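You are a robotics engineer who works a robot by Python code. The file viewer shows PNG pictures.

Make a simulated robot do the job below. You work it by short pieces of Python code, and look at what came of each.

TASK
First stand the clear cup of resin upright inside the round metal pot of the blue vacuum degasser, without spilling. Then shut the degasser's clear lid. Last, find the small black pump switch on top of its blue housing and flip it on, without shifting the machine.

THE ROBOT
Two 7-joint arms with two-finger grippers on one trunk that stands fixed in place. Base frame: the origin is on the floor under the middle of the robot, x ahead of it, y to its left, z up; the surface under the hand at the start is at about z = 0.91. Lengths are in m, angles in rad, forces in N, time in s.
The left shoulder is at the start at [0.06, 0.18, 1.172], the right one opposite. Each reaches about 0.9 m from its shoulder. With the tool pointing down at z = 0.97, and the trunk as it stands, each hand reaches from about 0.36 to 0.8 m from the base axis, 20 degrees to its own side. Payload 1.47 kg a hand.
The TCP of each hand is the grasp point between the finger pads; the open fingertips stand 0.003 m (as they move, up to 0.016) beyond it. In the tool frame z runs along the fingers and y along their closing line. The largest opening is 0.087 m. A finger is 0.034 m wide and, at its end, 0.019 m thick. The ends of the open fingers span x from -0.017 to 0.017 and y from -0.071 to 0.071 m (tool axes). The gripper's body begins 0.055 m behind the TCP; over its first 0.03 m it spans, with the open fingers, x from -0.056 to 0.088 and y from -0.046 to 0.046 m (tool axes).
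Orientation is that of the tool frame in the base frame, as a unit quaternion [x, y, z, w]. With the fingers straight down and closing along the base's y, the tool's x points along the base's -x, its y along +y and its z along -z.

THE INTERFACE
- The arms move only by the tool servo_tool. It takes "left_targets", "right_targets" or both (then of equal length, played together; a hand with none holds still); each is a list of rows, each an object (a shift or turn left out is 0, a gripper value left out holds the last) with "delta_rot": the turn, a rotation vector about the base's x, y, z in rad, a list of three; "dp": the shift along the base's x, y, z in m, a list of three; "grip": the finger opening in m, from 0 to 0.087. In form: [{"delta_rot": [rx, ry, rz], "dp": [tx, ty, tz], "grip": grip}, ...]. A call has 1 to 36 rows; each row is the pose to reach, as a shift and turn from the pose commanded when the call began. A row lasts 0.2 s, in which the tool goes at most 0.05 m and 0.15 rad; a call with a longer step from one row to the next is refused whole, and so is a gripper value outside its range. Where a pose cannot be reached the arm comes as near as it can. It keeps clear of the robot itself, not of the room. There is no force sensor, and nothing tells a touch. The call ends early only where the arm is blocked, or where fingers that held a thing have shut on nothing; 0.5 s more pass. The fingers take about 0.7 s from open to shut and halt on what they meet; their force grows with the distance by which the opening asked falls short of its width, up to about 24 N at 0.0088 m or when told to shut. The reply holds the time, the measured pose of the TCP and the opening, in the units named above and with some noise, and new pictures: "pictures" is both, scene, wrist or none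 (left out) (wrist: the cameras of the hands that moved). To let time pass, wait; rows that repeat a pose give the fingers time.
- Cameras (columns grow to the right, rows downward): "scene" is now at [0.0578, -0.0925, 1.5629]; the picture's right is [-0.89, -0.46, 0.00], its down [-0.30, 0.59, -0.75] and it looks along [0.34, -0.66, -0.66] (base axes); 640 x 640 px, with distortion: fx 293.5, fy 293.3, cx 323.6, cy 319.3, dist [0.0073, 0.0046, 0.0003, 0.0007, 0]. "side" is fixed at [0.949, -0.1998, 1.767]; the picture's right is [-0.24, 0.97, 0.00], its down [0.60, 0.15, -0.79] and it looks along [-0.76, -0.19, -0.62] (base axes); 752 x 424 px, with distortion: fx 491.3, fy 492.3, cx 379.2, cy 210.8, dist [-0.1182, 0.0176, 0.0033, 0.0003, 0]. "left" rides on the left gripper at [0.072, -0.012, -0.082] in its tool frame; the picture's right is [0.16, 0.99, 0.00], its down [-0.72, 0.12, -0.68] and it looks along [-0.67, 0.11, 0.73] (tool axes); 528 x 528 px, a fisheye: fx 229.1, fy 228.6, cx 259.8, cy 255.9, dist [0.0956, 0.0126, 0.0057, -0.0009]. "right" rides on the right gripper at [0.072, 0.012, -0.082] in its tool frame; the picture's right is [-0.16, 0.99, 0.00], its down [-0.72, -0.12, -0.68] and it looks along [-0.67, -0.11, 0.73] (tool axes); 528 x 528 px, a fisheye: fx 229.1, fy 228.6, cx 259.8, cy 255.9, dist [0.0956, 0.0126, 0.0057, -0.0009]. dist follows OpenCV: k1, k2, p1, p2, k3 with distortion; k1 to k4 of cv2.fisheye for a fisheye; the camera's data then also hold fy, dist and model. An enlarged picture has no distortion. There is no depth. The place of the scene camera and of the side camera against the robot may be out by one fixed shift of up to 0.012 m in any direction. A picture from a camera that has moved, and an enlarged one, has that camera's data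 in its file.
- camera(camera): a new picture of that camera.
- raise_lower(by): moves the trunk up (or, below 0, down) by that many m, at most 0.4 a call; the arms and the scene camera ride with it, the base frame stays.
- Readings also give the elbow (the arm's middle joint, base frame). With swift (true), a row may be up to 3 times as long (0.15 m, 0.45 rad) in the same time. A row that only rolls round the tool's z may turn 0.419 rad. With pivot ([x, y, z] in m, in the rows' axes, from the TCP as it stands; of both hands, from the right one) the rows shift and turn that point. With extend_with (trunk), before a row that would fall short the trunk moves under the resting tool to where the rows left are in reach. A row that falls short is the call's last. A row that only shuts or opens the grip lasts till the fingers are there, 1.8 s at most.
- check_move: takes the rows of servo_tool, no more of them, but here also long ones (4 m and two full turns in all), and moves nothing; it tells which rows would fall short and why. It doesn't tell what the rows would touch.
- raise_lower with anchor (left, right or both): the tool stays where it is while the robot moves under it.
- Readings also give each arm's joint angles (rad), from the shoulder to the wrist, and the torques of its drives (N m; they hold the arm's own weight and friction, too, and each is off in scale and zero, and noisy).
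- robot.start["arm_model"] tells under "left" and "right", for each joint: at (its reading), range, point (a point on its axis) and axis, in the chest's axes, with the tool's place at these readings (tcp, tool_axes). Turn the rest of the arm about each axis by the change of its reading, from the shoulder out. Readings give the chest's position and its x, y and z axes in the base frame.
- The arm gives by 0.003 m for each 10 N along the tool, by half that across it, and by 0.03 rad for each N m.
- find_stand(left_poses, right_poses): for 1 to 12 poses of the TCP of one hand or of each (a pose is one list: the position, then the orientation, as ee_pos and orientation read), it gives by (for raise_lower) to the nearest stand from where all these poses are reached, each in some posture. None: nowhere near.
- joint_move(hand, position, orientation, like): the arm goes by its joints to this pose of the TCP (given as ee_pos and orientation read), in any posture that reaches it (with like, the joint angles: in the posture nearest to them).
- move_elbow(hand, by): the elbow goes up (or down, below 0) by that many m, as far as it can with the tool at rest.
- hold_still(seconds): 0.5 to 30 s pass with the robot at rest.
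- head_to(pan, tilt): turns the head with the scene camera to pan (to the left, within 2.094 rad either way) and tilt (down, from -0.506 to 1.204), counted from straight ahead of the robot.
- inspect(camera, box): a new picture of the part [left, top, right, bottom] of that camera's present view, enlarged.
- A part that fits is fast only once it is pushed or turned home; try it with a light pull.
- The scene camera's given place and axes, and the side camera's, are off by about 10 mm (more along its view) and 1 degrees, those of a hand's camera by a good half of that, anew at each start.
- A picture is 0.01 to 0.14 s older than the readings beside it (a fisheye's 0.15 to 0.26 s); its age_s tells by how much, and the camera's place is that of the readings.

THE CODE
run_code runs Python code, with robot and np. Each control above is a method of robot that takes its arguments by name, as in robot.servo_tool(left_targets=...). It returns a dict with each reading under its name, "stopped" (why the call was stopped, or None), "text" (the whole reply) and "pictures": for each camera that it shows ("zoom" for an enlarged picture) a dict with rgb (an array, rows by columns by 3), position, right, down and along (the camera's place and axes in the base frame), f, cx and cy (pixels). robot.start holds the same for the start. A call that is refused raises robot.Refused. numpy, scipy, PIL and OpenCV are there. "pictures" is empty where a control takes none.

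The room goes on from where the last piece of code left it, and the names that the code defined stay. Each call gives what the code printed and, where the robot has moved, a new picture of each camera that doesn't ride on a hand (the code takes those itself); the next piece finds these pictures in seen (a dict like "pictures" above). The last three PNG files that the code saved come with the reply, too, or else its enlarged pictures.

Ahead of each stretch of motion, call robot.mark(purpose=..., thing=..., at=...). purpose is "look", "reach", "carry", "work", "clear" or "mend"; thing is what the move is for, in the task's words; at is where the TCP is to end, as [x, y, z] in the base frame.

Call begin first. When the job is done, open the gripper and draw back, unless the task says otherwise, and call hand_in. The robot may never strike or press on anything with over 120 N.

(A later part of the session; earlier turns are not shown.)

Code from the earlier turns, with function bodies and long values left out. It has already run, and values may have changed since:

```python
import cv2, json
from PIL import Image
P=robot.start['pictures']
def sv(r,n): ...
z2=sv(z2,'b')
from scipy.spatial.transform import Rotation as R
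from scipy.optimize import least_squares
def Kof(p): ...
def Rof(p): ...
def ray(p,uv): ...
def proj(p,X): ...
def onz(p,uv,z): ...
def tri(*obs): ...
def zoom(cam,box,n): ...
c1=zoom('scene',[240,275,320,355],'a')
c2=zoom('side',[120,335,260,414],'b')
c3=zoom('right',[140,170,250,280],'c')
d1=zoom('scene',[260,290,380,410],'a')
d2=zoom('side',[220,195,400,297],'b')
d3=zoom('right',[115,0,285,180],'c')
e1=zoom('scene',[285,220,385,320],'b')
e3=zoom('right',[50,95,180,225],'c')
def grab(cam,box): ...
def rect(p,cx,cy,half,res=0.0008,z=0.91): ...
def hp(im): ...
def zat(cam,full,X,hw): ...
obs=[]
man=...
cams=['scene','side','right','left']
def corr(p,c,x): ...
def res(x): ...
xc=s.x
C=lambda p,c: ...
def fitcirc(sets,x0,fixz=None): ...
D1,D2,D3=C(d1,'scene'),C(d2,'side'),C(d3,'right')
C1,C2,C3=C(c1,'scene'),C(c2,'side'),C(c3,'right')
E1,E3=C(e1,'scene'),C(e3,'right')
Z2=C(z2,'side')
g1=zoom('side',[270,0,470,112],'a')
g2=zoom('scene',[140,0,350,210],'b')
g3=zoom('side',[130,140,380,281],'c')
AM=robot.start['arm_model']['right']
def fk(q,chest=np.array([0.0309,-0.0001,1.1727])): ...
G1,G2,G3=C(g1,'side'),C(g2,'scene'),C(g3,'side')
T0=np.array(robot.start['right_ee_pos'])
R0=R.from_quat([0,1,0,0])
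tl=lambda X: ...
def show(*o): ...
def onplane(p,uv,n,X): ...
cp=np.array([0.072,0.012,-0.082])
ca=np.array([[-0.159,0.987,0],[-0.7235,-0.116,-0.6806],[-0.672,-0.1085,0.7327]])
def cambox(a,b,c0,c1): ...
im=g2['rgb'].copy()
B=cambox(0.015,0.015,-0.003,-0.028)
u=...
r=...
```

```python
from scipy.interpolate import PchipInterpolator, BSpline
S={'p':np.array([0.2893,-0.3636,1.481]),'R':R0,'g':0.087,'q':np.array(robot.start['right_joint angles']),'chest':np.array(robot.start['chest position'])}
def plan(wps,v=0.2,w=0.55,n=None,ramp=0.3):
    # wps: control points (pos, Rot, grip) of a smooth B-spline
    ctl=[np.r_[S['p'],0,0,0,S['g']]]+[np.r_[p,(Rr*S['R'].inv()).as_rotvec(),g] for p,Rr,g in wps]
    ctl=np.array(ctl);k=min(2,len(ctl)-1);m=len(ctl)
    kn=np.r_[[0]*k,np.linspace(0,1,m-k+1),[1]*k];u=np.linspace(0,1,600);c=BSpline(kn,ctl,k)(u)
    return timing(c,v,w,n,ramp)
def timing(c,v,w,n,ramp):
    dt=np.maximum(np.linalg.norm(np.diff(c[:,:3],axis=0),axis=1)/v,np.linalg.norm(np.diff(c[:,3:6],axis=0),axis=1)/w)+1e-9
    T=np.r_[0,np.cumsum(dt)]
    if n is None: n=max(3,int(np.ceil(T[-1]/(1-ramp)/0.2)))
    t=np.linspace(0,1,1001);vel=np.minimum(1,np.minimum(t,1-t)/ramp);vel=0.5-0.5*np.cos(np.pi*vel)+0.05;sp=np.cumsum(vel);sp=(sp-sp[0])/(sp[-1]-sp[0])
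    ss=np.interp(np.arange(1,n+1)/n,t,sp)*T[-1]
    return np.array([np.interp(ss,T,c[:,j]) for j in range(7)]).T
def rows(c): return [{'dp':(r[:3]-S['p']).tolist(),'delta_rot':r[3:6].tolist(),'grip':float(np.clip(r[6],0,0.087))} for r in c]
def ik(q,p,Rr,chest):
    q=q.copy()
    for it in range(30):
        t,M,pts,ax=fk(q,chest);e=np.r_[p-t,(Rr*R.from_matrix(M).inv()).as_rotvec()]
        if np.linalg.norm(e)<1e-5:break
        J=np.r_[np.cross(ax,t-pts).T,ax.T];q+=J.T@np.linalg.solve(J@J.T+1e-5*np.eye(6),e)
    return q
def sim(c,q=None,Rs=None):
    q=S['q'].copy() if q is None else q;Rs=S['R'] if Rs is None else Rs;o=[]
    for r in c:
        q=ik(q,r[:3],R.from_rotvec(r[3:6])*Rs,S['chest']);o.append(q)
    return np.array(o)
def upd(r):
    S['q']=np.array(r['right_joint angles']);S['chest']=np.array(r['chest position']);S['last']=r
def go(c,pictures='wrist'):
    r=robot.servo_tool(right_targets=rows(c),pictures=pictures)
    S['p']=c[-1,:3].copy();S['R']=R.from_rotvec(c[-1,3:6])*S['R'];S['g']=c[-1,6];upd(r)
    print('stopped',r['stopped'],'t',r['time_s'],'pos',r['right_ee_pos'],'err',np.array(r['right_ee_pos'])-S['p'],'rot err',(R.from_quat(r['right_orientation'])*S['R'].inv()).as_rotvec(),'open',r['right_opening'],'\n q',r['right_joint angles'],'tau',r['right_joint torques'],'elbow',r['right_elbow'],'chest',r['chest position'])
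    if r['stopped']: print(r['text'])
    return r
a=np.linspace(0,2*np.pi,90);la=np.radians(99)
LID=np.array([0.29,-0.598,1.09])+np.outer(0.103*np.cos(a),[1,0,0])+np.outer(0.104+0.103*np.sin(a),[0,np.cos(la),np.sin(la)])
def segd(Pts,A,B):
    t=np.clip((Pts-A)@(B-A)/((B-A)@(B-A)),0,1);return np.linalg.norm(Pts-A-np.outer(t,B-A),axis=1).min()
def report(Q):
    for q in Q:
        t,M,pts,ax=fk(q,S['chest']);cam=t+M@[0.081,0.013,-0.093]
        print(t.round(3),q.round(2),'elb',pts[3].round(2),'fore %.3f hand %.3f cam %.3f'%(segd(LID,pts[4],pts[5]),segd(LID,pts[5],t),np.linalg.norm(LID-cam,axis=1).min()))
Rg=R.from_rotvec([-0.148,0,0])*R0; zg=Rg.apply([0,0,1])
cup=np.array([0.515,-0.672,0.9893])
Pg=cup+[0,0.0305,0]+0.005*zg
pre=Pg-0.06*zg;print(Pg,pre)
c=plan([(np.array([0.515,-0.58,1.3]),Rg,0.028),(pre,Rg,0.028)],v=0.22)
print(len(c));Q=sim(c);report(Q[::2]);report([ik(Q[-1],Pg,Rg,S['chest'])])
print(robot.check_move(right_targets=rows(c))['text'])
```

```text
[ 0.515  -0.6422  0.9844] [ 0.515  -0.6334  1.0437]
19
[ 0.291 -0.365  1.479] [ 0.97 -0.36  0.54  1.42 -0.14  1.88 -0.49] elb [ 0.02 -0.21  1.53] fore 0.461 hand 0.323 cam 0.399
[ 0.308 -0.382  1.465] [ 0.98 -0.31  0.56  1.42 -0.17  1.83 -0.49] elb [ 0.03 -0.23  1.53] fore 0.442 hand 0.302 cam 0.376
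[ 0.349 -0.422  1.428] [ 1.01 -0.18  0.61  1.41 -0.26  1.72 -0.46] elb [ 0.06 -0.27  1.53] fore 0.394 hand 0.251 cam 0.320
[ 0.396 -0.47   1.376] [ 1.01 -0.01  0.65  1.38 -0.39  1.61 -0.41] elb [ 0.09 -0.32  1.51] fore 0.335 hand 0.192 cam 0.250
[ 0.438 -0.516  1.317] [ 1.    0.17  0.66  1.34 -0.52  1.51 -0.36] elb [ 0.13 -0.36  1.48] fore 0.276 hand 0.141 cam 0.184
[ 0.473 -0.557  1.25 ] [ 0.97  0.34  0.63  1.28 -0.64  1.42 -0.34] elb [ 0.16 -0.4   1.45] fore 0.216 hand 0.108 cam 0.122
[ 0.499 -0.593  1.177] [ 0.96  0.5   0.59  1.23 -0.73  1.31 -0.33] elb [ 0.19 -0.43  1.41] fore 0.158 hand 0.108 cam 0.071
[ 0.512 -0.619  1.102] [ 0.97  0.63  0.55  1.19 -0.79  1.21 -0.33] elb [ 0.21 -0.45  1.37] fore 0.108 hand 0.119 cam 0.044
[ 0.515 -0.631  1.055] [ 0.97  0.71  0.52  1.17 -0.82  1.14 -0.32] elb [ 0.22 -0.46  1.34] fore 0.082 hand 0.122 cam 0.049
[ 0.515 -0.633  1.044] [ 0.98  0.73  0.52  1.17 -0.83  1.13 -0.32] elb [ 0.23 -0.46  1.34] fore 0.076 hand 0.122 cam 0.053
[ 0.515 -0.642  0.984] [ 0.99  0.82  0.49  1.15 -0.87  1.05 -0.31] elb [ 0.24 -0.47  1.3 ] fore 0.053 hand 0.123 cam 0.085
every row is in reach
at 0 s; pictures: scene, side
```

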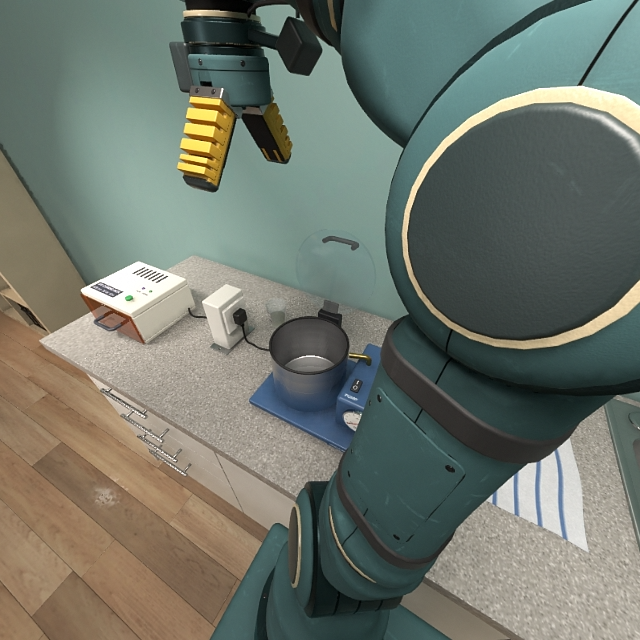

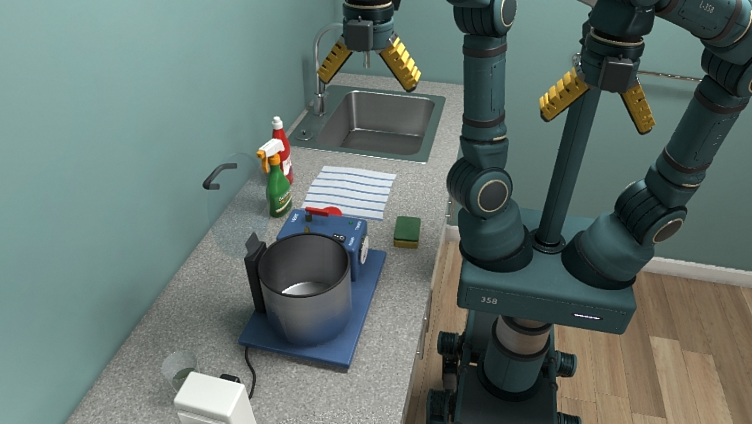

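```python
def zsave(cam,full,X,hw,n,enh=False):
    p=zat(cam,full,X,hw);im=p['rgb']
    if enh:
        f=im.astype(float);lo,hi=np.percentile(f,1),np.percentile(f,99.5);im=np.clip((f-lo)/(hi-lo)*255,0,255).astype(np.uint8)
    Image.fromarray(im).save(n+'.png');return p
h1=zsave('scene',C(P['scene'],'scene'),[0.29,-0.635,1.27],27,'a',True)
h2=zsave('side',C(P['side'],'side'),[0.29,-0.635,1.272],45,'b',True)
h3=zsave('right',P['right'],[0.29,-0.635,1.27],36,'c',True)
```

```text
at 0 s; pictures: a.png, b.png, c.png
```

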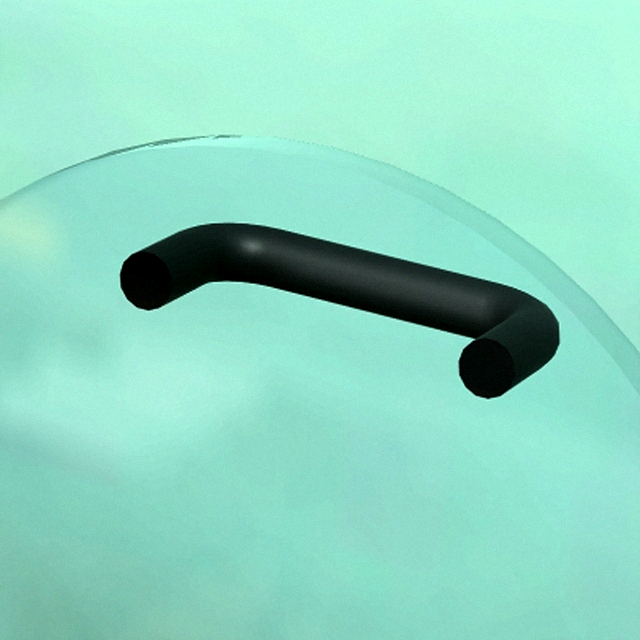

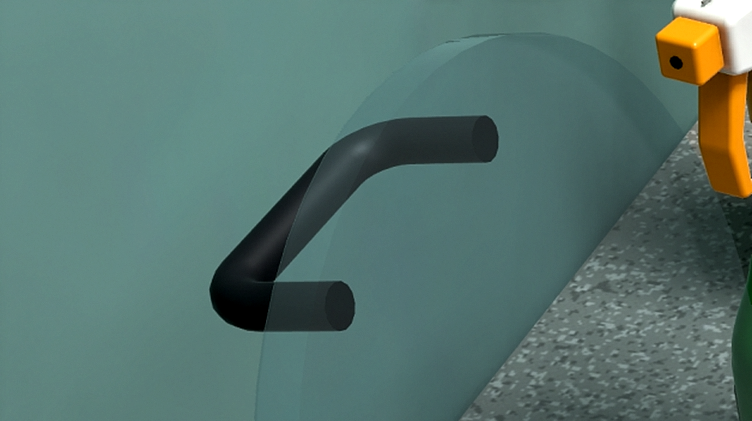

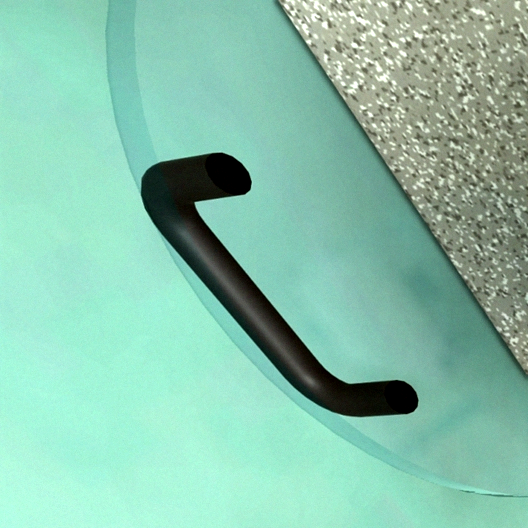

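```python
k1=zsave('scene',C(P['scene'],'scene'),[0.29,-0.6,1.1],27,'a',True)
k2=zsave('side',C(P['side'],'side'),[0.29,-0.6,1.105],45,'b',True)
k3=zsave('right',P['right'],[0.29,-0.6,1.1],26,'c',True)
```

```text
at 0 s; pictures: a.png, b.png, c.png
```

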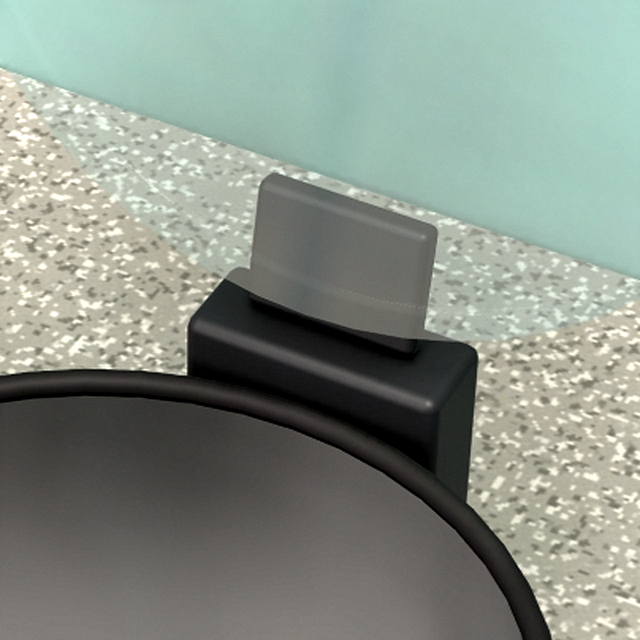

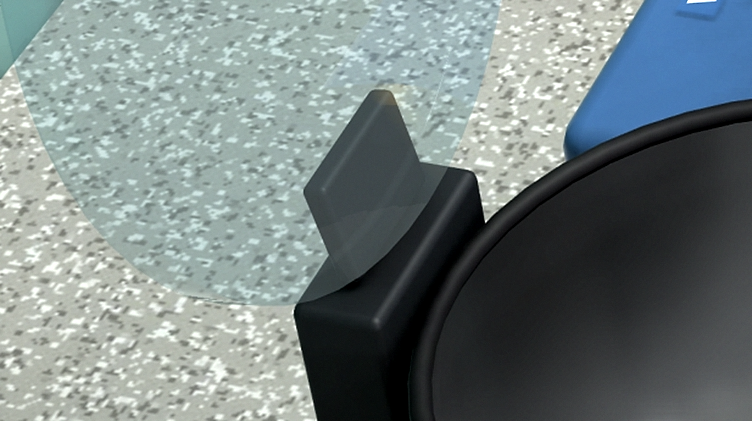

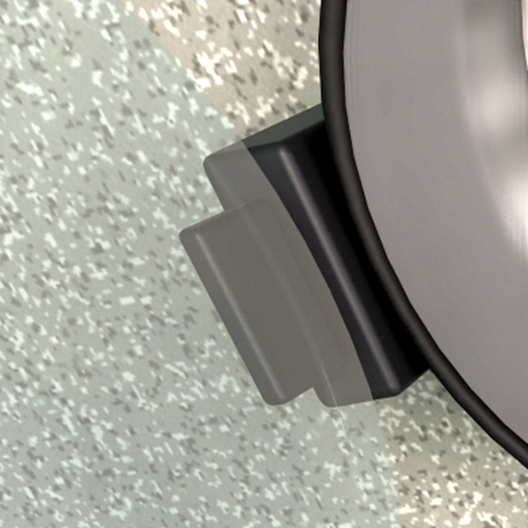

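```python
s1=zsave('scene',C(P['scene'],'scene'),[0.156,-0.466,1.045],18,'a',True)
s2=zsave('side',C(P['side'],'side'),[0.156,-0.466,1.045],22,'b',True)
s3=zsave('right',P['right'],[0.156,-0.466,1.045],16,'c',True)
```

```text
at 0 s; pictures: a.png, b.png, c.png
```

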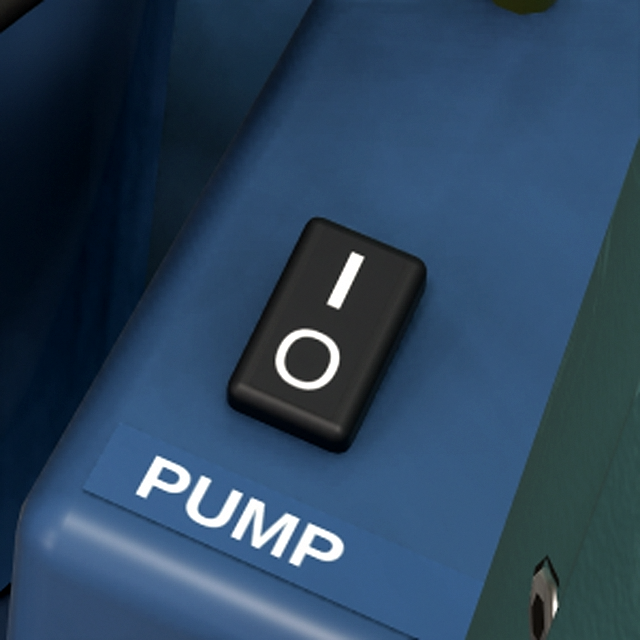

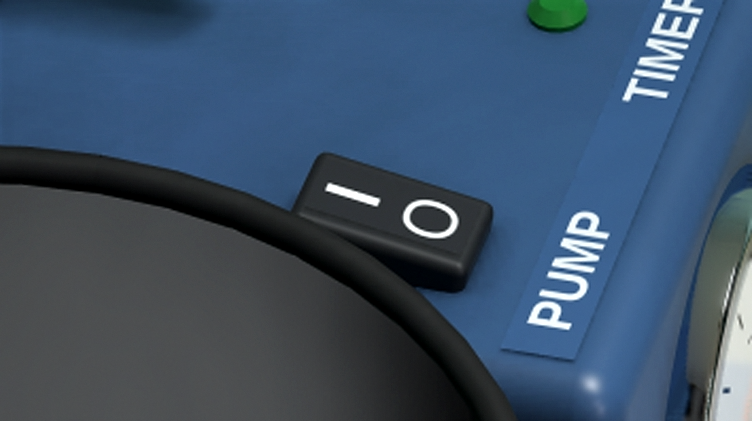

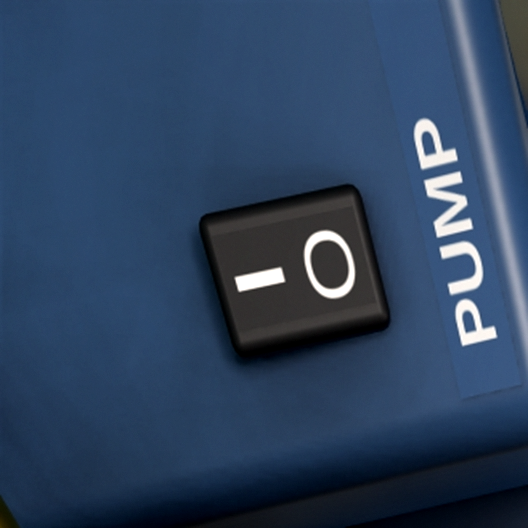

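```python
H1,H2,H3=C(h1,'scene'),C(h2,'side'),C(h3,'right');K1,K2,K3=C(k1,'scene'),C(k2,'side'),C(k3,'right');S1,S2,S3=C(s1,'scene'),C(s2,'side'),C(s3,'right')
print('feet',tri((H1,(145,281)),(H2,(340,306)),(H3,(401,397))),tri((H1,(487,369)),(H2,(485,139)),(H3,(229,173))))
def linefit(sets,x0,dirf):
    def r(x):
        A,d,rad=dirf(x);o=[]
        for p,uv in sets:
            for v in ray(p,uv):
                n=np.cross(v,d);n/=np.linalg.norm(n);o.append(abs((A-p['position'])@n)-rad)
        return o
    s=least_squares(r,x0);return s.x,np.abs(s.fun).max()
print('bar',linefit([(H1,[(320,236),(450,270),(300,293),(430,327)]),(H2,[(250,233),(310,168),(295,257),(345,202)]),(H3,[(210,228),(290,328),(190,266),(270,362)])],[-0.656,1.268,0.0055],lambda x:(np.array([0.29,x[0],x[1]]),np.array([1,0,0.]),x[2])))
# lid: front (underside) rim and back rim
front=[(K1,[(232,281),(300,320),(400,339)]),(K2,[(448,168),(400,238),(345,287),(500,10)]),(K3,[(243,140),(320,255),(372,398)]),(H2,[(304,420),(380,115),(690,128)]),(H3,[(135,10),(137,90),(153,160)]),(H1,[(300,161),(450,213),(600,352),(0,207)]),(E1,[(66,280),(72,350)])]
back=[(H2,[(255,420),(265,330),(335,140),(400,66)]),(H3,[(106,10),(110,100),(140,185),(250,358),(400,470)]),(H1,[(300,142),(450,190),(636,352)]),(E1,[(582,330),(560,220)])]
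def lr(x):
    c=x[:3];n=np.array([0,-np.sin(x[3]),np.cos(x[3])]);o=[]
    for sets,off in((front,0),(back,x[5])):
        for p,uv in sets:
            X=onplane(p,uv,n,c+off*n);d=ray(p,uv);rr=X-c-off*n;L=np.linalg.norm(rr,axis=1);tn=np.cross(n,rr/L[:,None]);m=np.cross(d,tn);m/=np.linalg.norm(m,axis=1)[:,None]
            o+=list((L-x[4])*np.abs((m*rr/L[:,None]).sum(1)))
    return o
s=least_squares(lr,[0.29,-0.61,1.2,1.74,0.1,0.008]);print('lid',s.x,np.degrees(s.x[3]),np.abs(s.fun).max());lidfit=s.x
print('block',tri((K1,(197,324)),(K2,(377,321)),(K3,(392,388))),tri((K1,(428,404)),(K2,(467,178)),(K3,(283,151))))
print('sw I end',tri((S1,(357,254)),(S2,(327,187)),(S3,(236,283))),'I in',tri((S1,(334,307)),(S2,(378,202)),(S3,(284,275))),'O',tri((S1,(307,359)),(S2,(431,219)),(S3,(330,264))))
print('sw corners',tri((S1,(424,262)),(S2,(324,154)),(S3,(202,218))),tri((S1,(345,432)),(S2,(490,204)),(S3,(353,187))),tri((S1,(236,393)),(S2,(460,271)),(S3,(381,316))))
print('label',tri((S1,(82,490)),(S2,(574,360)),(S3,(520,385))),tri((S1,(121,423)),(S2,(501,349)),(S3,(463,398))))
```

```text
feet (array([ 0.3255, -0.6283,  1.2725]), [0.0002, 0.0002, 0.0003]) (array([ 0.2556, -0.6285,  1.2723]), [0.0003, 0.0001, 0.0003])
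bar (array([-0.6587,  1.2679,  0.0054]), np.float64(0.00038552796208876465))
lid [ 0.2895 -0.6047  1.2088  1.7466  0.0996  0.0107] 100.07062948938378 0.0026840326081194097
block (array([ 0.3176, -0.5913,  1.0952]), [0.0003, 0.0003, 0.0005]) (array([ 0.263 , -0.5919,  1.0944]), [0.0003, 0.0001, 0.0002])
sw I end (array([ 0.156 , -0.4762,  1.0492]), [0.0001, 0.0001, 0.0]) I in (array([ 0.156 , -0.4678,  1.0475]), [0.0003, 0.0001, 0.0004]) O (array([ 0.156 , -0.4592,  1.046 ]), [0.0002, 0.0001, 0.0001])
sw corners (array([ 0.1476, -0.4794,  1.0486]), [0.0005, 0.0003, 0.0002]) (array([ 0.1475, -0.4522,  1.0435]), [0.0005, 0.0003, 0.0002]) (array([ 0.1631, -0.4527,  1.0422]), [0.0003, 0.0003, 0.0005])
label (array([ 0.1755, -0.4306,  1.0392]), [0.0002, 0.0002, 0.0003]) (array([ 0.1755, -0.4422,  1.0392]), [0.0004, 0.0001, 0.0003])
at 0 s; pictures: none, as the robot has not moved
```

```python
pre=Pg-0.14*zg+[0.003,0,0]
c=plan([(np.array([0.515,-0.58,1.33]),Rg,0.028),(pre,Rg,0.028)],v=0.22)
print(len(c),robot.check_move(right_targets=rows(c))['text'])
robot.mark(purpose='reach',thing='clear cup of resin',at=Pg.tolist())
r=go(c)
w1=robot.camera(camera='right')['pictures']['right'];Image.fromarray(w1['rgb']).save('a.png')
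w1z=zsave('right',w1,cup-[0,0,0.02],60,'b')
w1s=zoom('side',[90,60,520,424],'c')
```

```text
17 every row is in reach
stopped None t 3.9 pos [0.5178, -0.6232, 1.123] err [-0.0002 -0.0016  0.0002] rot err [-0.0022 -0.004   0.0003] open 0.0296 
 q [0.937, 0.634, 0.543, 1.121, -0.782, 1.264, -0.351] tau [-5.2, -25.24, 6.12, -5.91, -0.1, -0.05, 0.05] elbow [0.2161, -0.4437, 1.3686] chest [0.0293, -0.0003, 1.1732]
at 4 s; pictures: scene, side, a.png, b.png, c.png
```

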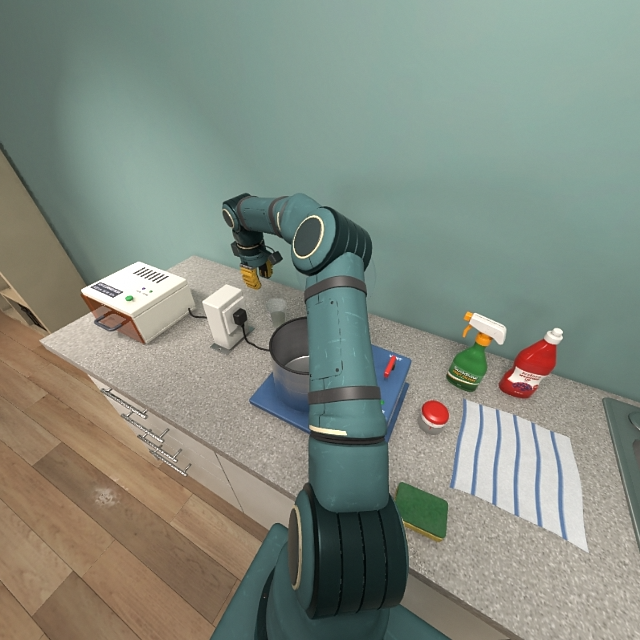

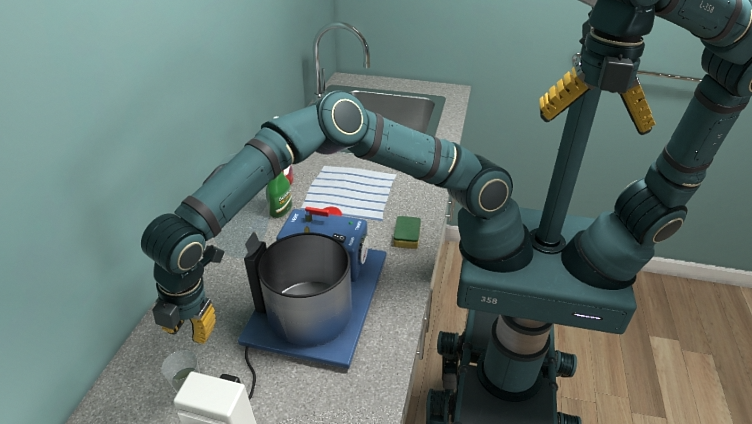

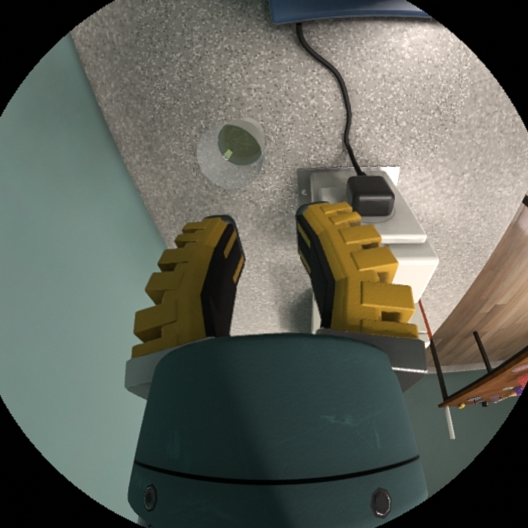

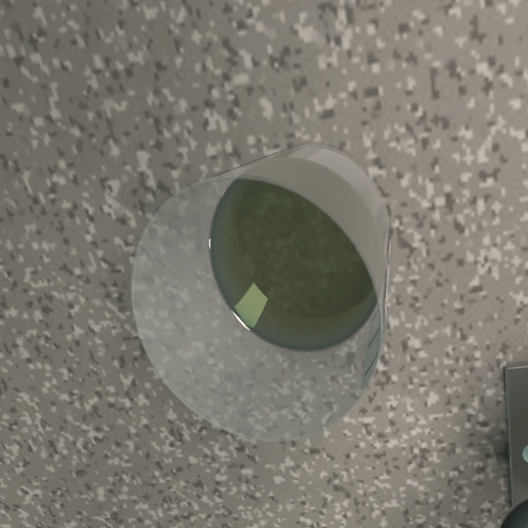

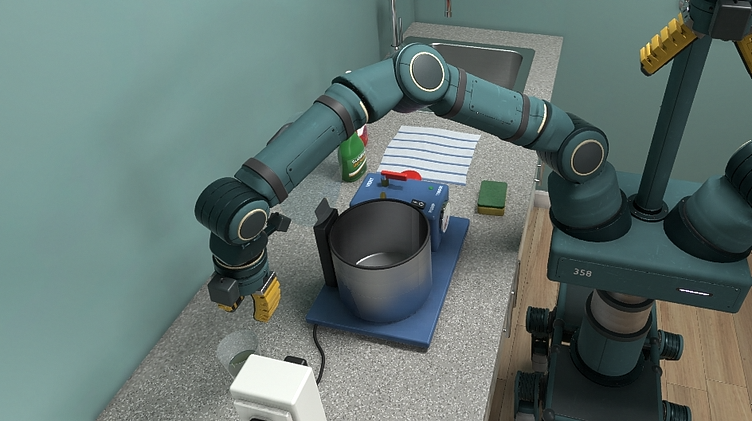

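```python
dpos_t=R0.inv().apply(xc[12:15]); drot_c=Rof(P['right']).T@xc[15:18]; dpos_c=Rof(P['right']).T@xc[12:15]
def CW(p):
    q=dict(p);M=Rof(p);q['position']=p['position']+M@dpos_c;q['right'],q['down'],q['along']=(M@R.from_rotvec(drot_c).as_matrix()).T;return q
rimpts=[(132,280),(155,210),(225,178),(310,210),(375,295),(378,370),(340,420),(275,441),(200,420),(150,360)]
print('cup',fitcirc([(CW(w1z),rimpts)],[0.51,-0.67,0.99,0.035],0.9893),fitcirc([(w1z,rimpts)],[0.51,-0.67,0.99,0.035],0.9893))
print(fitcirc([(CW(w1z),rimpts),(C1,[(203,238),(288,184),(371,232),(285,288)]),(C2,[(241,180),(360,81),(428,130),(305,233)])],[0.51,-0.67,0.99,0.035]))
report([S['q'],ik(S['q'],Pg,Rg,S['chest'])])
f1=zsave('scene',C(P['scene'],'scene'),S['p']+[0,0,0.02],30,'a')
f2=zsave('side',C(P['side'],'side'),S['p']+[0,0,0.02],62,'b')
f3=zoom('right',[150,170,390,360],'c')
```

```text
cup (array([ 0.515 , -0.6757,  0.9906,  0.0332]), np.float64(0.0012965049395054634)) (array([ 0.5147, -0.6739,  1.0001,  0.0336]), np.float64(0.0013374513763118948))
(array([ 0.515 , -0.6749,  0.9881,  0.0334]), np.float64(0.0024301933670166954))
[ 0.518 -0.622  1.124] [ 0.94  0.63  0.54  1.12 -0.78  1.26 -0.35] elb [ 0.22 -0.45  1.37] fore 0.119 hand 0.124 cam 0.049
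[ 0.515 -0.642  0.984] [ 0.98  0.83  0.48  1.15 -0.86  1.05 -0.31] elb [ 0.24 -0.47  1.3 ] fore 0.053 hand 0.123 cam 0.085
at 4 s; pictures: a.png, b.png, c.png
```

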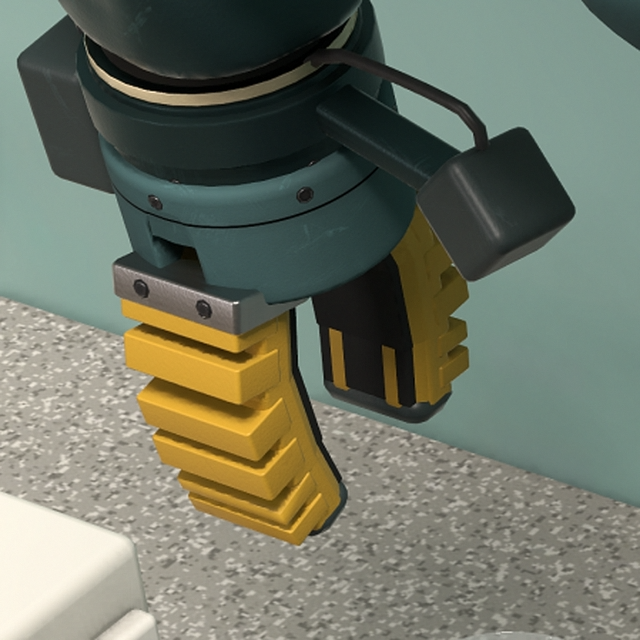

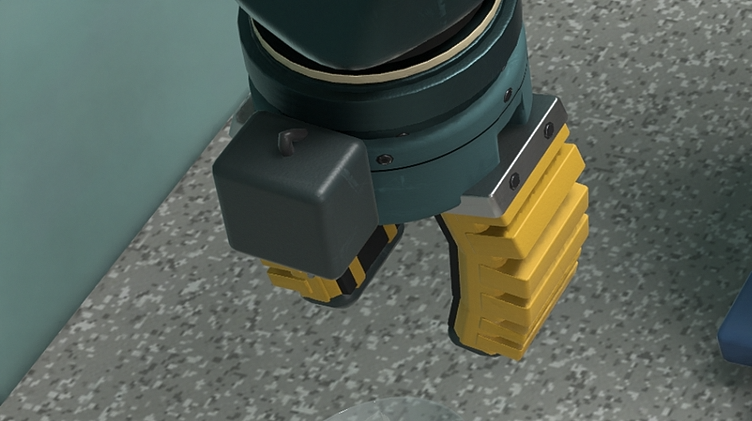

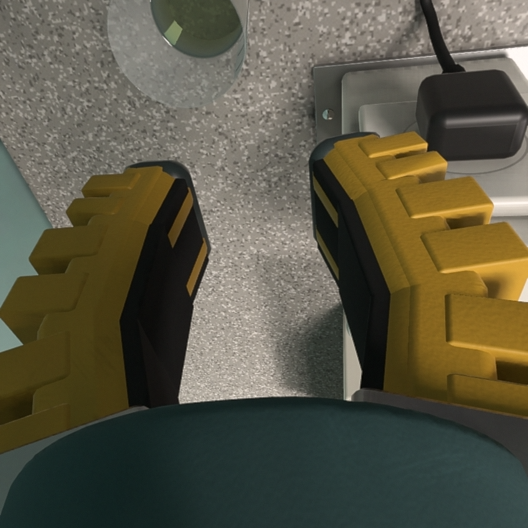

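```python
def toolcam(p):
    q=dict(p);M=R0.inv().as_matrix()@Rof(P['right']);q['position']=cp.copy();q['right'],q['down'],q['along']=M.T;return q
F3=toolcam(f3)
print('L near',onplane(F3,[(148,405),(138,320),(163,240),(187,183),(180,166),(130,168),(82,183),(67,208),(30,258)],[1,0,0],np.array([0.016,0,0])))
print('L far',onplane(F3,[(178,402),(192,305),(210,255)],[1,0,0],np.array([-0.016,0,0])))
print('R near',onplane(F3,[(372,295),(340,215),(320,163),(318,145),(340,135)],[1,0,0],np.array([0.016,0,0])))
print('R far',onplane(F3,[(362,388),(335,287),(316,243),(312,225)],[1,0,0],np.array([-0.016,0,0])))
Tm=np.array(S['last']['right_ee_pos']);Rm_=R.from_quat(S['last']['right_orientation'])
tl2=lambda X:Rm_.inv().apply(np.array(X)-Tm)
F1,F2=C(f1,'scene'),C(f2,'side')
print('side',tl2(onplane(F2,[(436,218),(449,245),(452,298),(448,325),(452,340),(470,351),(497,357),(520,359),(528,302),(523,262)],Rm_.apply([1,0,0]),Tm+Rm_.apply([-0.017,0,0]))))
print('scene',tl2(onplane(F1,[(296,312),(300,375),(321,443),(343,487),(347,500),(330,530),(303,544),(285,527),(271,498),(252,460),(243,403)],Rm_.apply([1,0,0]),Tm+Rm_.apply([0.017,0,0]))))
for o in [((F1,(141,289)),(F2,(514,181))),((F1,(204,310)),(F2,(549,130)))]:
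    X,e=tri(*o);print(tl2(X),e)
```

```text
L near [[ 0.016  -0.0097 -0.052 ]
 [ 0.016  -0.0137 -0.037 ]
 [ 0.016  -0.0119 -0.0178]
 [ 0.016  -0.0087  0.0005]
 [ 0.016  -0.0111  0.008 ]
 [ 0.016  -0.0238  0.0102]
 [ 0.016  -0.0352  0.0064]
 [ 0.016  -0.0362 -0.003 ]
 [ 0.016  -0.0395 -0.0185]]
L far [[-0.016  -0.0154 -0.0348]
 [-0.016  -0.0144 -0.0081]
 [-0.016  -0.0105  0.0098]]
R near [[ 0.016   0.0241 -0.0367]
 [ 0.016   0.0224 -0.0168]
 [ 0.016   0.0211  0.0014]
 [ 0.016   0.0216  0.0088]
 [ 0.016   0.0271  0.0118]]
R far [[-0.016   0.0238 -0.0349]
 [-0.016   0.0226 -0.007 ]
 [-0.016   0.0199  0.0097]
 [-0.016   0.0198  0.0175]]
side [[-0.017   0.0255 -0.0487]
 [-0.017   0.0283 -0.038 ]
 [-0.017   0.0267 -0.0129]
 [-0.017   0.0241  0.0011]
 [-0.017   0.0246  0.0081]
 [-0.017   0.0299  0.0109]
 [-0.017   0.0384  0.0097]
 [-0.017   0.0457  0.0071]
 [-0.017   0.0505 -0.0223]
 [-0.017   0.0505 -0.0406]]
scene [[ 0.017   0.0236 -0.049 ]
 [ 0.017   0.0279 -0.0326]
 [ 0.017   0.0272 -0.01  ]
 [ 0.017   0.0239  0.0075]
 [ 0.017   0.0237  0.0121]
 [ 0.017   0.0323  0.0153]
 [ 0.017   0.0426  0.0114]
 [ 0.017   0.0468  0.002 ]
 [ 0.017   0.0485 -0.0091]
 [ 0.017   0.0509 -0.0235]
 [ 0.017   0.0484 -0.0397]]
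[-0.0087  0.0452 -0.0635] [0.0002, 0.0002]
[ 0.0101  0.0453 -0.0635] [0.0002, 0.0002]
at 4 s; pictures: none, as the robot has not moved
```

```python
def match(views,pts,z=0.91,thr=0.7):
    out=[]
    for (x,y) in pts:
        Z={}
        for c,(full,hw,cf) in views.items():
            p=zat(c,cf(full),[x,y,z],hw)
            if p is not None: Z[c]=(p,cf(p))
        if 'right' not in Z: continue
        t=hp(rect(Z['right'][1],x,y,0.016,z=z));o={'right':(Z['right'][0],proj(Z['right'][1],[x,y,z]))};info=[]
        for c in Z:
            if c=='right':continue
            m=cv2.matchTemplate(hp(rect(Z[c][1],x,y,0.035,z=z)),t,cv2.TM_CCOEFF_NORMED);_,mx,_,loc=cv2.minMaxLoc(m)
            dx=(loc[0]-(m.shape[1]-1)/2)*0.0008; dy=(loc[1]-(m.shape[0]-1)/2)*0.0008
            if thr<mx<0.999 and t.std()>3: o[c]=(Z[c][0],proj(Z[c][1],[x+dx,y+dy,z]));info.append((c,round(mx,2),round(dx,4),round(dy,4)))
        print(x,y,info)
        if len(o)>1: out.append(o)
    return out
obs2=match({'right':(w1,60,CW),'scene':(P['scene'],40,lambda p:C(p,'scene')),'side':(P['side'],60,lambda p:C(p,'side'))},[(0.45,-0.45),(0.5,-0.48),(0.45,-0.52),(0.45,-0.64),(0.45,-0.74),(0.53,-0.78),(0.58,-0.72),(0.52,-0.61),(0.42,-0.8),(0.6,-0.82),(0.6,-0.66)])
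nom=lambda p:p
def corr2(p,c,x):
    i=cams.index(c);q=dict(p);b=p if c=='right' else P[c];M=Rof(b)
    q['position']=b['position']+M@x[6*i:6*i+3];q['right'],q['down'],q['along']=(M@R.from_rotvec(x[6*i+3:6*i+6]).as_matrix()).T;return q
man2=man+[{'scene':(h1,(145,281)),'side':(h2,(340,306)),'right':(h3,(401,397))},{'scene':(h1,(487,369)),'side':(h2,(485,139)),'right':(h3,(229,173))}]
w1f=zoom('right',[130,170,430,400],'a')
Image.fromarray(cv2.resize(f3['rgb'][100:420],None,fx=2,fy=2,interpolation=cv2.INTER_CUBIC)).save('b.png')
gl=zoom('side',[515,35,685,150],'c')
```

```text
0.45 -0.45 [('scene', 0.95, -0.0004, 0.0036), ('side', 0.95, 0.0012, 0.0036)]
0.5 -0.48 [('scene', 0.96, -0.0004, 0.0036), ('side', 0.97, 0.0012, 0.0036)]
0.45 -0.52 [('scene', 0.84, -0.0004, 0.0036), ('side', 0.97, 0.0012, 0.0036)]
0.45 -0.64 [('side', 0.86, 0.0012, 0.0028)]
0.45 -0.74 []
0.53 -0.78 [('scene', 0.94, -0.0004, 0.0028), ('side', 0.94, 0.0012, 0.0028)]
0.58 -0.72 [('side', 0.78, 0.002, 0.0028)]
0.52 -0.61 [('scene', 0.92, -0.0004, 0.0036)]
0.42 -0.8 [('side', 0.92, 0.0012, 0.0028)]
0.6 -0.82 [('scene', 0.94, 0.0004, 0.0028), ('side', 0.94, 0.002, 0.002)]
0.6 -0.66 [('scene', 0.91, -0.0004, 0.0036)]
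at 4 s; pictures: a.png, b.png, c.png
```

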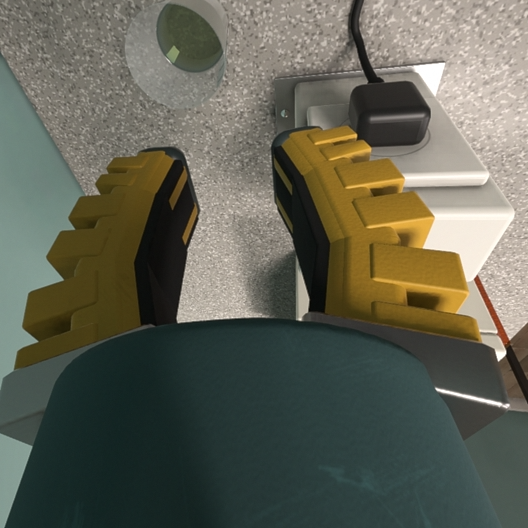

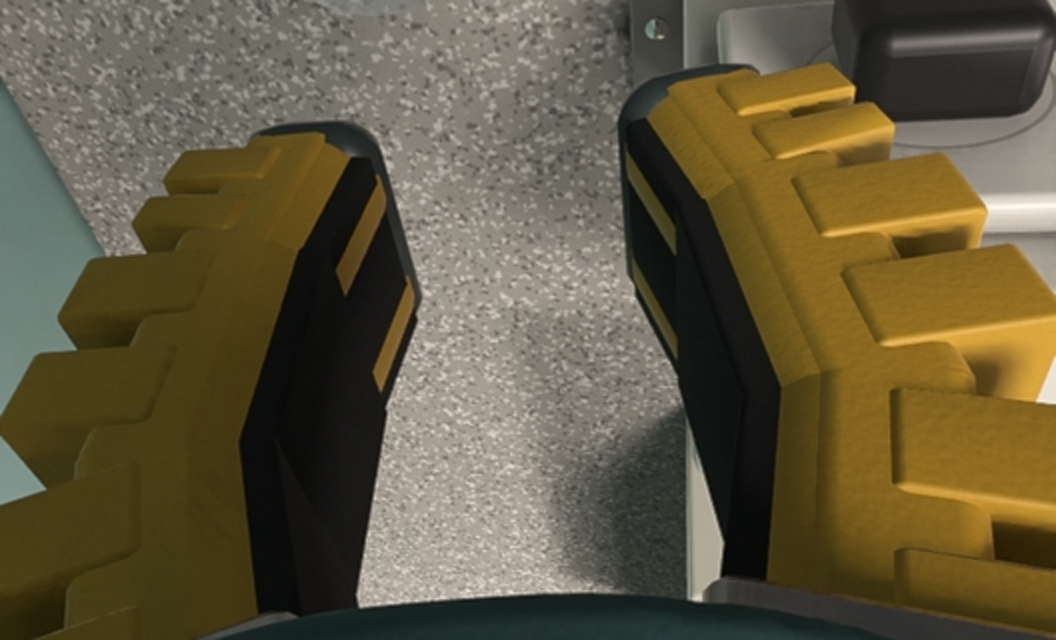

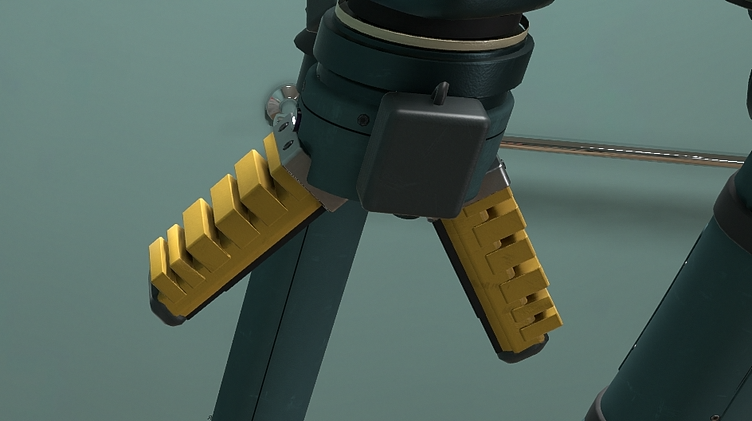

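```python
bb=lambda u:(u[0]/2-0.25,u[1]/2+100-0.25)
sym=[((240,440),(781,387)),((303,248),(707,200)),((351,157),(643,119)),((140,463),(893,390)),((175,346),(842,271)),((216,251),(793,180)),((280,146),(718,89))]
stripes=[((1,-1),(378,180)),((1,1),(627,148)),((-1,-1),(409,280)),((-1,1),(634,262))]
TL=np.array(robot.start['left_ee_pos'])
screws=[('side',g1,(459,152),T0,R0,-1,1),('side',g1,(470,139),T0,R0,1,1),('scene',g2,(175,272),T0,R0,-1,1),('scene',g2,(224,275),T0,R0,1,1),
('scene',f1,(141,289),Tm,Rm_,-1,1),('scene',f1,(204,310),Tm,Rm_,1,1),('side',f2,(514,181),Tm,Rm_,-1,1),('side',f2,(549,130),Tm,Rm_,1,1),('side',gl,(288,145),TL,R0,-1,-1),('side',gl,(284,127),TL,R0,1,-1)]
allobs=obs+obs2
def fixp(p,c): 
    # use one reading per standstill
    if c!='right': return p
    b=P['right'] if np.linalg.norm(p['position']-P['right']['position'])<0.01 else w1
    q=dict(p);q.update({k:b[k] for k in('position','right','down','along')});return q
def cc(p,c,x):
    q=corr2(fixp(p,c),c,x)
    if c=='right':
        j=25 if np.linalg.norm(p['position']-P['right']['position'])<0.01 else 31
        q['position']=q['position']+x[j:j+3];q['right'],q['down'],q['along']=(R.from_rotvec(x[j+3:j+6]).as_matrix()@Rof(q)).T
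    return q
def res2(x):
    r=[]
    for i,c in enumerate(cams):
        s=1 if i<2 else 0.55
        r+=list(x[6*i:6*i+3]/(0.008*s))+list(x[6*i+3:6*i+6]/(0.011*s))
    zt=x[24]; r.append((zt-0.91)/0.004);r+=list(x[25:37]/np.tile([0.0007]*3+[0.002]*3,2)); k=37
    for o in allobs:
        X=np.r_[x[k:k+2],zt];k+=2
        for c,(p,uv) in o.items(): r+=list((proj(cc(p,c,x),X)-uv)/p['f']/0.001)
    for o in man2:
        X=x[k:k+3];k+=3
        for c,(p,uv) in o.items(): r+=list((proj(cc(p,c,x),X)-uv)/p['f']/0.0015)
    W=corr2(F3,'right',x)
    for a_,b_ in sym:
        X=x[k:k+3];k+=3
        r+=list((proj(W,X*[1,-1,1])-bb(a_))/1.5)+list((proj(W,X)-bb(b_))/1.5)+[(X[0]-0.0165)/0.002]
    X=x[k:k+3];k+=3
    for (i,j),u in stripes: r+=list((proj(W,X*[i,j,1])-bb(u))/2)
    X=x[k:k+3];k+=3
    for c,p,u,T,Rr,i,j in screws: r+=list((proj(cc(p,c,x),T+Rr.apply(X*[i,j,1]))-u)/p['f']/0.002)
    return np.array(r)
x0=np.r_[np.zeros(24),0.91,np.zeros(12),np.ravel([onz(*list(o.values())[0],0.91)[:2] for o in allobs]),np.ravel([tri(*o.values())[0] for o in man2]),np.ravel([onplane(F3,bb(b_),[1,0,0],np.array([0.0165,0,0])) for a_,b_ in sym]),[0.009,0.015,0.008],[0.009,0.038,-0.066]]
s=least_squares(res2,x0,loss='soft_l1',x_scale=0.01);x2=s.x
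print(x2[:24].reshape(4,6),x2[24],x2[25:37],np.sqrt(np.mean(s.fun**2)),np.abs(s.fun).max());print(x2[37+2*len(allobs):].reshape(-1,3));print(s.fun[-20:])
C=lambda p,c: corr2(p,c,x2)
print('cup',fitcirc([(cc(w1z,'right',x2),rimpts),(C(c1,'scene'),[(203,238),(288,184),(371,232),(285,288)]),(C(c2,'side'),[(241,180),(360,81),(428,130),(305,233)])],[0.51,-0.67,0.99,0.035]))
print('pot rim',fitcirc([(C(d1,'scene'),[(54,300),(280,146),(470,290),(260,444),(100,206),(400,405),(130,412),(420,193)]),
 (C(d2,'side'),[(169,300),(370,160),(539,270),(330,414),(480,372),(230,203)]),(cc(d3,'right',x2),[(224,395),(290,320),(387,430),(322,505)])],[0.29,-0.5,1.07,0.1]))
```

```text
[[ 0.0035 -0.0006 -0.0099  0.0134  0.0131 -0.019 ]
 [ 0.0058 -0.0035 -0.0013  0.0026  0.0107  0.0045]
 [-0.0041  0.0012  0.0021 -0.0027 -0.0068 -0.0023]
 [-0.0061  0.0036 -0.      0.0016 -0.0002  0.008 ]] 0.9113095321337372 [ 0.0002  0.0001 -0.0004 -0.0006  0.     -0.0006 -0.      0.      0.0004
 -0.0001 -0.0002 -0.0001] 0.47322965871622147 2.8849151314344934
[[ 0.1573 -0.4639  1.0477]
 [ 0.1567 -0.4769  1.0501]
 [ 0.326  -0.6336  1.2746]
 [ 0.2563 -0.6337  1.2749]
 [ 0.0945 -0.461   1.0412]
 [ 0.5156 -0.6789  0.9904]
 [ 0.3257 -0.6326  1.2755]
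 [ 0.2559 -0.6325  1.275 ]
 [ 0.0147  0.0218 -0.0363]
 [ 0.0139  0.0205 -0.0115]
 [ 0.0162  0.0161  0.0006]
 [ 0.0161  0.0291 -0.0387]
 [ 0.0172  0.0288 -0.027 ]
 [ 0.0169  0.0281 -0.0139]
 [ 0.0168  0.0245  0.0037]
 [ 0.0087  0.0149  0.0062]
 [ 0.0092  0.0383 -0.069 ]]
[ 1.358   1.2818  1.0254  0.5262 -0.1988  0.2001 -0.2054  0.6083  0.097
 -2.7611 -0.0071 -2.8849 -0.9    -1.4248 -1.0674 -1.2821  0.0818 -0.5215
 -0.0985 -0.5817]
cup (array([ 0.5156, -0.6792,  0.9916,  0.0334]), np.float64(0.001901525584655006))
pot rim (array([ 0.2905, -0.5005,  1.0868,  0.0893]), np.float64(0.0013883667217287066))
at 4 s; pictures: none, as the robot has not moved
```

```python
cup=np.array([0.5156,-0.6792,0.991]);pot=np.array([0.2905,-0.5005])
lc=lidfit[:3]+[0.0008,-0.0045,0.0025];la=lidfit[3]
LID=np.vstack([lc+o*np.array([0,-np.sin(la),np.cos(la)])+np.outer(0.1*np.cos(a),[1,0,0])+np.outer(0.1*np.sin(a),[0,np.cos(la),np.sin(la)]) for o in(0,0.012)])
t,M,pts,ax=fk(S['q'],S['chest']);W=C(w1s,'side')
for u in [(330,88),(362,130),(290,125),(325,160),(250,160),(285,195),(350,72),(375,117),(196,210),(235,245),(270,215)]:
    v=ray(W,u);n=np.cross(v,ax[4]);n/=np.linalg.norm(n);print(u,round((pts[4]-W['position'])@n,4),round(np.linalg.norm(np.cross(v,pts[5]-W['position'])),4))
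def swivel(q,p,Rr,q2):
    q=ik(q,p,Rr,S['chest'])
    for it in range(400):
        if abs(q[2]-q2)<1e-3:break
        t,M,pts,ax=fk(q,S['chest']);J=np.r_[np.cross(ax,t-pts).T,ax.T];nv=np.linalg.svd(J)[2][-1]
        q=ik(q+nv*np.clip((q2-q[2])/nv[2],-0.05,0.05),p,Rr,S['chest'])
    return q
Pg=cup-[0,0,0.008]
for tilt in (0,-0.06):
    Rr=R.from_rotvec([tilt,0,0])*R0
    for q2 in(0.5,0,-0.3,-0.6,-0.9,-1.2):
        qa=swivel(S['q'],Pg+[0,0.003,0.11],Rr,q2);print(tilt,q2);report([qa,ik(qa,Pg,Rr,S['chest'])])
```

```text
(330, 88) -0.0343 0.2
(362, 130) 0.0404 0.1933
(290, 125) -0.0326 0.1313
(325, 160) 0.0343 0.1316
(250, 160) -0.0331 0.0686
(285, 195) 0.0307 0.0663
(350, 72) -0.0325 0.232
(375, 117) 0.0401 0.2168
(196, 210) -0.0311 0.0421
(235, 245) 0.0322 0.0429
(270, 215) 0.0358 0.045
0 0.5
[ 0.516 -0.676  1.093] [ 0.93  0.85  0.5   0.7  -0.66  1.45 -0.61] elb [ 0.25 -0.47  1.3 ] fore 0.049 hand 0.137 cam 0.064
[ 0.516 -0.679  0.983] [ 0.97  0.97  0.48  0.78 -0.68  1.25 -0.58] elb [ 0.25 -0.48  1.25] fore 0.012 hand 0.141 cam 0.112
0 0
[ 0.516 -0.676  1.093] [ 0.75  0.82  0.    0.7  -0.26  1.38 -0.74] elb [ 0.27 -0.44  1.31] fore 0.070 hand 0.137 cam 0.064
[ 0.516 -0.679  0.983] [ 0.8   0.94 -0.    0.78 -0.26  1.18 -0.73] elb [ 0.28 -0.46  1.27] fore 0.034 hand 0.141 cam 0.112
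0 -0.3
[ 0.516 -0.676  1.093] [ 0.65  0.83 -0.3   0.7  -0.02  1.37 -0.82] elb [ 0.29 -0.43  1.32] fore 0.080 hand 0.137 cam 0.064
[ 0.516 -0.679  0.983] [ 0.69  0.95 -0.29  0.78  0.    1.17 -0.83] elb [ 0.3  -0.44  1.27] fore 0.048 hand 0.141 cam 0.112
0 -0.6
[ 0.516 -0.676  1.093] [ 0.55  0.87 -0.6   0.7   0.23  1.38 -0.91] elb [ 0.3  -0.42  1.31] fore 0.089 hand 0.137 cam 0.064
[ 0.516 -0.679  0.983] [ 0.59  0.99 -0.57  0.78  0.27  1.18 -0.93] elb [ 0.31 -0.42  1.27] fore 0.061 hand 0.141 cam 0.112
0 -0.9
[ 0.516 -0.676  1.093] [ 0.47  0.93 -0.9   0.7   0.5   1.42 -1.  ] elb [ 0.32 -0.4   1.3 ] fore 0.096 hand 0.137 cam 0.064
[ 0.516 -0.679  0.983] [ 0.51  1.05 -0.86  0.78  0.54  1.22 -1.03] elb [ 0.33 -0.41  1.26] fore 0.072 hand 0.141 cam 0.112
0 -1.2
[ 0.516 -0.676  1.093] [ 0.41  1.01 -1.2   0.7   0.77  1.47 -1.08] elb [ 0.33 -0.39  1.29] fore 0.101 hand 0.137 cam 0.064
[ 0.516 -0.679  0.983] [ 0.45  1.14 -1.15  0.78  0.83  1.29 -1.12] elb [ 0.35 -0.39  1.24] fore 0.083 hand 0.141 cam 0.112
-0.06 0.5
[ 0.516 -0.676  1.093] [ 0.94  0.81  0.5   0.79 -0.7   1.38 -0.56] elb [ 0.24 -0.46  1.31] fore 0.055 hand 0.134 cam 0.061
[ 0.516 -0.679  0.983] [ 0.97  0.94  0.47  0.86 -0.74  1.19 -0.52] elb [ 0.25 -0.48  1.26] fore 0.017 hand 0.137 cam 0.110
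-0.06 0
[ 0.516 -0.676  1.093] [ 0.74  0.78  0.    0.79 -0.31  1.3  -0.7 ] elb [ 0.27 -0.44  1.33] fore 0.076 hand 0.134 cam 0.061
[ 0.516 -0.679  0.983] [ 0.78  0.9  -0.01  0.86 -0.32  1.1  -0.68] elb [ 0.28 -0.45  1.28] fore 0.040 hand 0.137 cam 0.110
-0.06 -0.3
[ 0.516 -0.676  1.093] [ 0.62  0.79 -0.3   0.79 -0.07  1.28 -0.79] elb [ 0.28 -0.42  1.33] fore 0.087 hand 0.134 cam 0.061
[ 0.516 -0.679  0.983] [ 0.67  0.92 -0.29  0.86 -0.06  1.08 -0.79] elb [ 0.3  -0.44  1.29] fore 0.054 hand 0.137 cam 0.110
-0.06 -0.6
[ 0.516 -0.676  1.093] [ 0.51  0.83 -0.6   0.79  0.18  1.29 -0.89] elb [ 0.3  -0.41  1.33] fore 0.096 hand 0.134 cam 0.061
[ 0.516 -0.679  0.983] [ 0.56  0.96 -0.57  0.86  0.21  1.09 -0.91] elb [ 0.32 -0.42  1.28] fore 0.067 hand 0.137 cam 0.110
-0.06 -0.9
[ 0.516 -0.676  1.093] [ 0.42  0.89 -0.9   0.79  0.44  1.32 -0.99] elb [ 0.32 -0.39  1.32] fore 0.103 hand 0.134 cam 0.061
[ 0.516 -0.679  0.983] [ 0.47  1.02 -0.85  0.86  0.49  1.13 -1.02] elb [ 0.33 -0.4   1.27] fore 0.079 hand 0.137 cam 0.110
-0.06 -1.2
[ 0.516 -0.676  1.093] [ 0.35  0.98 -1.2   0.79  0.72  1.38 -1.09] elb [ 0.34 -0.38  1.3 ] fore 0.108 hand 0.134 cam 0.061
[ 0.516 -0.679  0.983] [ 0.4   1.11 -1.14  0.86  0.78  1.2  -1.13] elb [ 0.35 -0.38  1.25] fore 0.089 hand 0.137 cam 0.110
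at 4 s; pictures: none, as the robot has not moved
```

```python
pre=np.array([0.5156,-0.676,1.105])
qa=swivel(S['q'],pre,R0,-1.0);print(qa)
report([S['q']+(qa-S['q'])*u for u in np.linspace(0,1,9)]);report([ik(qa,Pg,R0,S['chest'])])
```

```text
[ 0.448   0.9415 -1.      0.6763  0.5811  1.459  -1.0204]
[ 0.518 -0.622  1.124] [ 0.94  0.63  0.54  1.12 -0.78  1.26 -0.35] elb [ 0.22 -0.45  1.37] fore 0.107 hand 0.127 cam 0.048
[ 0.5   -0.631  1.092] [ 0.88  0.67  0.35  1.07 -0.61  1.29 -0.43] elb [ 0.23 -0.45  1.36] fore 0.085 hand 0.117 cam 0.038
[ 0.486 -0.64   1.069] [ 0.81  0.71  0.16  1.01 -0.44  1.31 -0.52] elb [ 0.25 -0.44  1.34] fore 0.068 hand 0.111 cam 0.032
[ 0.476 -0.648  1.056] [ 0.75  0.75 -0.04  0.95 -0.27  1.34 -0.6 ] elb [ 0.26 -0.44  1.33] fore 0.057 hand 0.110 cam 0.035
[ 0.471 -0.657  1.051] [ 0.69  0.79 -0.23  0.9  -0.1   1.36 -0.69] elb [ 0.27 -0.44  1.33] fore 0.052 hand 0.111 cam 0.040
[ 0.472 -0.666  1.054] [ 0.63  0.83 -0.42  0.84  0.07  1.39 -0.77] elb [ 0.29 -0.43  1.32] fore 0.055 hand 0.114 cam 0.046
[ 0.48  -0.673  1.065] [ 0.57  0.86 -0.61  0.79  0.24  1.41 -0.85] elb [ 0.3  -0.42  1.31] fore 0.064 hand 0.119 cam 0.051
[ 0.494 -0.677  1.082] [ 0.51  0.9  -0.81  0.73  0.41  1.43 -0.94] elb [ 0.31 -0.41  1.31] fore 0.079 hand 0.126 cam 0.056
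[ 0.516 -0.676  1.105] [ 0.45  0.94 -1.    0.68  0.58  1.46 -1.02] elb [ 0.32 -0.4   1.3 ] fore 0.101 hand 0.137 cam 0.062
[ 0.516 -0.679  0.983] [ 0.49  1.08 -0.95  0.78  0.63  1.24 -1.06] elb [ 0.34 -0.4   1.26] fore 0.076 hand 0.141 cam 0.112
at 4 s; pictures: none, as the robot has not moved
```

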